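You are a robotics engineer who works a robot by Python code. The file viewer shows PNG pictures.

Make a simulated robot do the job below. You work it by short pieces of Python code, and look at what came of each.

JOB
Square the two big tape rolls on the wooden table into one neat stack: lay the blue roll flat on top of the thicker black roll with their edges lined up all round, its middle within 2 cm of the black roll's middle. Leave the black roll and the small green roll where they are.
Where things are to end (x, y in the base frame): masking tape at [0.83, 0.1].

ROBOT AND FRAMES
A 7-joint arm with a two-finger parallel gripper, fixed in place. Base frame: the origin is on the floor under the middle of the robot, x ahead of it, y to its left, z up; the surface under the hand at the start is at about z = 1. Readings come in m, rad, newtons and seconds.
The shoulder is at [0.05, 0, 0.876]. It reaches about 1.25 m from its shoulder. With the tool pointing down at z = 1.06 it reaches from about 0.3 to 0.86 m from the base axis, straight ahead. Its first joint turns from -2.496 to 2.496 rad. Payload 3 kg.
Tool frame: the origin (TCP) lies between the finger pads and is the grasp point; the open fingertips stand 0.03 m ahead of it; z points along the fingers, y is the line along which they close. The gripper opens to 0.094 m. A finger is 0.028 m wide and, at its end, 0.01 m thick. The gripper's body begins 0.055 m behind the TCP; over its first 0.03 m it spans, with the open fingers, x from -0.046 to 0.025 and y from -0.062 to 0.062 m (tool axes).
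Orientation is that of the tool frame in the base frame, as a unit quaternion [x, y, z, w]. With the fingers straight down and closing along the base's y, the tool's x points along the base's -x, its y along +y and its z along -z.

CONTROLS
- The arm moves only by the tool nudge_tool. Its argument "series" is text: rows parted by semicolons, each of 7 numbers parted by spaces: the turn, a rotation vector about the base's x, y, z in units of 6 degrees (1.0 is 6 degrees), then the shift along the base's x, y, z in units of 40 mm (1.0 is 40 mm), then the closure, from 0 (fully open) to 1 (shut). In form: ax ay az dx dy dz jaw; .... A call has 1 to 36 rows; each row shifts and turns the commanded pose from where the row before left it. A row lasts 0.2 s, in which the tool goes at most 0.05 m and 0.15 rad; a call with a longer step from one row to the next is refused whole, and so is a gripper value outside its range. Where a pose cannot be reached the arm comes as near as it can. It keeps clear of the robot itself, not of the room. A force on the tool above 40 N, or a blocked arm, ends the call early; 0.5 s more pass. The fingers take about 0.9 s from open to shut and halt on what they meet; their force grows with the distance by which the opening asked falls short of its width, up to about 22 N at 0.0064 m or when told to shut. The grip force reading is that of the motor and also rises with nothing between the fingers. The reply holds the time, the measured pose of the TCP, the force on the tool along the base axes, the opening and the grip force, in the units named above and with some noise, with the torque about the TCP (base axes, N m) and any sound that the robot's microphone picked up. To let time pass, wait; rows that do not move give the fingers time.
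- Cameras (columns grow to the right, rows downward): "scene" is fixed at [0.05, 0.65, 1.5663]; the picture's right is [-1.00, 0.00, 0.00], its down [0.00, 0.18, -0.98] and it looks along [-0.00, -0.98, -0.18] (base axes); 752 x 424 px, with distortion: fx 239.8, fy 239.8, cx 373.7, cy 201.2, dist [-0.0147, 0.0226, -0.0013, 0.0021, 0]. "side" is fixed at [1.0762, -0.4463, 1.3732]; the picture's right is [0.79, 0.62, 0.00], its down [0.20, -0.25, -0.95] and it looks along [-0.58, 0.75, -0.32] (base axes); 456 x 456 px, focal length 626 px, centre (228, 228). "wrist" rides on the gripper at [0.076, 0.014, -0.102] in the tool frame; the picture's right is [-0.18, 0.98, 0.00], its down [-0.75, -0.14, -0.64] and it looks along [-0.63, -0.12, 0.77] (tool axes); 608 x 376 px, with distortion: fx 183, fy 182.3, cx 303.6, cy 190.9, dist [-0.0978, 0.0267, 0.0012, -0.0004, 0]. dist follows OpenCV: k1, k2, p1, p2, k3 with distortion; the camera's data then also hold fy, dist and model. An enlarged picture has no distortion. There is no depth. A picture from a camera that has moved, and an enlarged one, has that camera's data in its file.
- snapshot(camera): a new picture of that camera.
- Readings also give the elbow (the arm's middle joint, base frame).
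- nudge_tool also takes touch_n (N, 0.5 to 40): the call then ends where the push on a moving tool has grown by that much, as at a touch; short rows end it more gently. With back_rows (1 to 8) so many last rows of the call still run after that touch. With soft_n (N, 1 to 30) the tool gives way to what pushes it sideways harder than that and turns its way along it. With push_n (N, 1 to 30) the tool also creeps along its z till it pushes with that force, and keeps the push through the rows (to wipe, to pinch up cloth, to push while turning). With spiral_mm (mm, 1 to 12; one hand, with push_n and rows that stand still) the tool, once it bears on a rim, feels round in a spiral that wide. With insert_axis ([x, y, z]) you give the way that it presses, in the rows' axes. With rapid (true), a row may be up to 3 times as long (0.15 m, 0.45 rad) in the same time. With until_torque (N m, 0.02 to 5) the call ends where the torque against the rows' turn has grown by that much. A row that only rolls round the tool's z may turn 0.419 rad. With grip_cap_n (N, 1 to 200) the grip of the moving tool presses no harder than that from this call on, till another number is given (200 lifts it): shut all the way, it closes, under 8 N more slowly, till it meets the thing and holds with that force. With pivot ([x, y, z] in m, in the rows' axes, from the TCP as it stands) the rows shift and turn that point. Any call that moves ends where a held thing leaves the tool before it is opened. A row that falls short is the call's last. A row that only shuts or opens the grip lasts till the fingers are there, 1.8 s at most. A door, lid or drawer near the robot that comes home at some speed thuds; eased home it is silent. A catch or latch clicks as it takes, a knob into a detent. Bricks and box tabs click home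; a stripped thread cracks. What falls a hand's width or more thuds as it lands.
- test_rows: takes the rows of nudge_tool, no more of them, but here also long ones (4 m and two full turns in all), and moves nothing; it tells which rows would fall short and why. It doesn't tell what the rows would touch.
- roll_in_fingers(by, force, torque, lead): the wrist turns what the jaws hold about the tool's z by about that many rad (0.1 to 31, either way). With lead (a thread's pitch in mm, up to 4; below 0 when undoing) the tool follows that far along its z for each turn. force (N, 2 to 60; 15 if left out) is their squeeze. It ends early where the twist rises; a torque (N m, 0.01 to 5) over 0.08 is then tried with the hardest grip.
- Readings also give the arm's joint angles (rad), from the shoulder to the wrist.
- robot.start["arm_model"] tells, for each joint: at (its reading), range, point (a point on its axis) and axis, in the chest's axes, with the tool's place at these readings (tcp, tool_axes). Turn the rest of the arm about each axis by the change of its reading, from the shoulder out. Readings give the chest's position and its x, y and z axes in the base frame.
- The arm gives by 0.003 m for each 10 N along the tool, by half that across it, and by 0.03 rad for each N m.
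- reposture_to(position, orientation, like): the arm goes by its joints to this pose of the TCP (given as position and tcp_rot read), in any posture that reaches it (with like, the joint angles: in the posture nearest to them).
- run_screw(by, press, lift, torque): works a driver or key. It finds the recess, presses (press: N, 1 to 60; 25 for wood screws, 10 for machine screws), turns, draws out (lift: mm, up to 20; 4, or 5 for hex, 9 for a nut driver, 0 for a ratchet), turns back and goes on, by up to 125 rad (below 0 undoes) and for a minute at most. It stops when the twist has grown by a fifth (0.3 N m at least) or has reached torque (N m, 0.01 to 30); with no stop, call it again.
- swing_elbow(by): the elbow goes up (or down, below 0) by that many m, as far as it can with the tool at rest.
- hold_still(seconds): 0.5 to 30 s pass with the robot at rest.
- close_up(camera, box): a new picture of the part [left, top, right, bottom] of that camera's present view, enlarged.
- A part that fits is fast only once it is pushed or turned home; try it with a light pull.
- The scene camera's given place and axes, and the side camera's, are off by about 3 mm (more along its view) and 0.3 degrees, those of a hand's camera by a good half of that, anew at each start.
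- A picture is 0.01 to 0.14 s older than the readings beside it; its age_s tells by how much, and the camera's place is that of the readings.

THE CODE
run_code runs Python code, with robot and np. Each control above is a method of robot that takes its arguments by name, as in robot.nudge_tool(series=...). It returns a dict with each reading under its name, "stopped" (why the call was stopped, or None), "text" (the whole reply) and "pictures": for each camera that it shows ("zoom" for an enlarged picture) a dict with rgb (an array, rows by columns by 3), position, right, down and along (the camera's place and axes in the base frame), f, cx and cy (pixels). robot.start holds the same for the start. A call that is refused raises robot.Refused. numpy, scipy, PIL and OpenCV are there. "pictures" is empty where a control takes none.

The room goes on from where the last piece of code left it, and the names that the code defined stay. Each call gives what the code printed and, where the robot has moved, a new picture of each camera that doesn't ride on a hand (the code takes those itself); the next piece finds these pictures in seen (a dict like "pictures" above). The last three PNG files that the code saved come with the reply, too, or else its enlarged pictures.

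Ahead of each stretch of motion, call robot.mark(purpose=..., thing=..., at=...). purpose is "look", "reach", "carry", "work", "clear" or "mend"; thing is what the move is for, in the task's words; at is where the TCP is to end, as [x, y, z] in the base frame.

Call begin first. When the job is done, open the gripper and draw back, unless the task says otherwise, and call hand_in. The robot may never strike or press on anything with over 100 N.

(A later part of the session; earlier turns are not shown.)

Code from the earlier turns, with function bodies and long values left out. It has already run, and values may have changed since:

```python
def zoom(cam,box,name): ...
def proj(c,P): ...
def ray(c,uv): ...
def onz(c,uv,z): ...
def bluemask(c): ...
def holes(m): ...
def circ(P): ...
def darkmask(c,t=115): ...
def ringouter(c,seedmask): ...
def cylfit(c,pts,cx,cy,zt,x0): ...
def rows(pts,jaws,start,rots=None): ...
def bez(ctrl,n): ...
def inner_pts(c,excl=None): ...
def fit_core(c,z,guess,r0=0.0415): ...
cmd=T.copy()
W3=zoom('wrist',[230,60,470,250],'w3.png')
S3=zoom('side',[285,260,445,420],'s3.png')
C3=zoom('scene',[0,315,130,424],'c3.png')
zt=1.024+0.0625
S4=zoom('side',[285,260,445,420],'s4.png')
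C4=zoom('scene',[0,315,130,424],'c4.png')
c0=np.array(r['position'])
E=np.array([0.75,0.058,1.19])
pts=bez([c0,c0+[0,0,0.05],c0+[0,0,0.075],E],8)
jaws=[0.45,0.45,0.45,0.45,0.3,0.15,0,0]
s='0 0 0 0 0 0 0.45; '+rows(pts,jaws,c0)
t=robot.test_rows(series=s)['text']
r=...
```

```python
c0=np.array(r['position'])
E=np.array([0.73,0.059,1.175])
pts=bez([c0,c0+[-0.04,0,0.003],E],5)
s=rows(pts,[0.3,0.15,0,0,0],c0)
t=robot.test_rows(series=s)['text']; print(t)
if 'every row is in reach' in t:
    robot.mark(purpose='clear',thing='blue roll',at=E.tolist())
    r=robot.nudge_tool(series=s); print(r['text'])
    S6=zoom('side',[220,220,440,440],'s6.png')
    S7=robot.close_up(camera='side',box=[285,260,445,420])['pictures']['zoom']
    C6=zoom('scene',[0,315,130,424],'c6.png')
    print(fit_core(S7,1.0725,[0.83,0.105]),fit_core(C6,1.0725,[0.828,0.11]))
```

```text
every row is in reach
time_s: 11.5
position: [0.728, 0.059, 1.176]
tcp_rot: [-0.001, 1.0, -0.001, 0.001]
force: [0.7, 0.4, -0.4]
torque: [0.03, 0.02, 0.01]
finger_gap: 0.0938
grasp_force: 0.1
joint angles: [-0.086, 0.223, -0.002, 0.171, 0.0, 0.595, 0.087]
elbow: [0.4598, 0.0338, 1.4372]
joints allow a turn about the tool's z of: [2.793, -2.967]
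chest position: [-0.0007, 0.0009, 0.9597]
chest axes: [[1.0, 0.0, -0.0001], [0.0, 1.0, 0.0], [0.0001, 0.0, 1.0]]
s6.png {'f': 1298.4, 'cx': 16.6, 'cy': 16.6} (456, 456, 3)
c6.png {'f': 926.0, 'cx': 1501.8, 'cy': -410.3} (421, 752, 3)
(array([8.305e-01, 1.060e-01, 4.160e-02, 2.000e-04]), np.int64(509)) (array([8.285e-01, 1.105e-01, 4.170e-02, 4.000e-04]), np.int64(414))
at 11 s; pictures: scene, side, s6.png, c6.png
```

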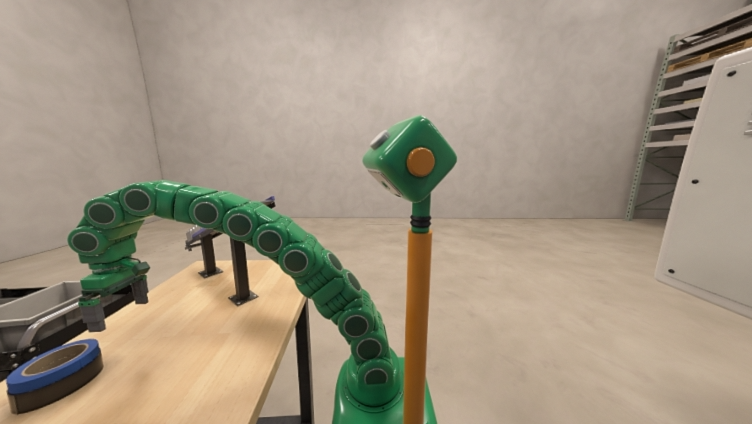

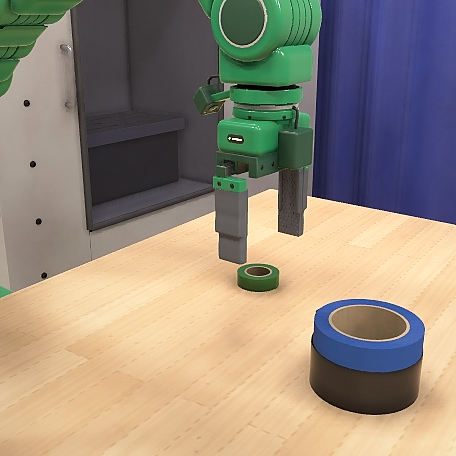

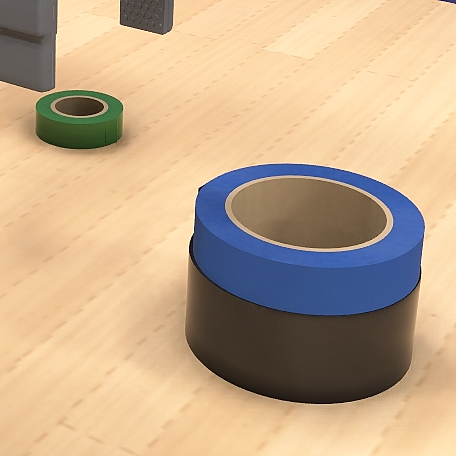

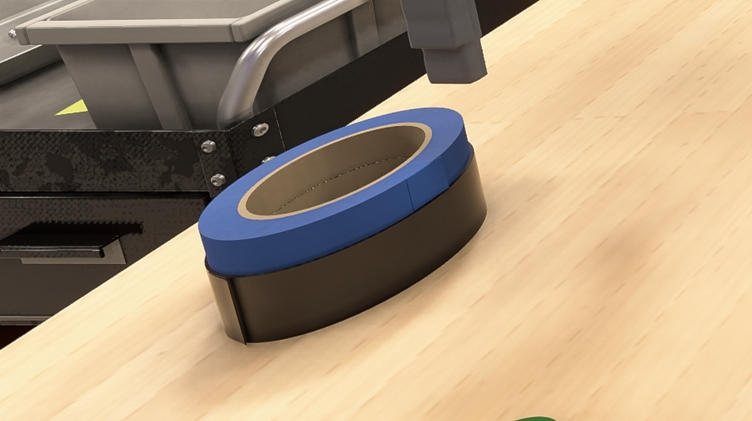

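Request:
hand_in()

```text
Handed in.
```

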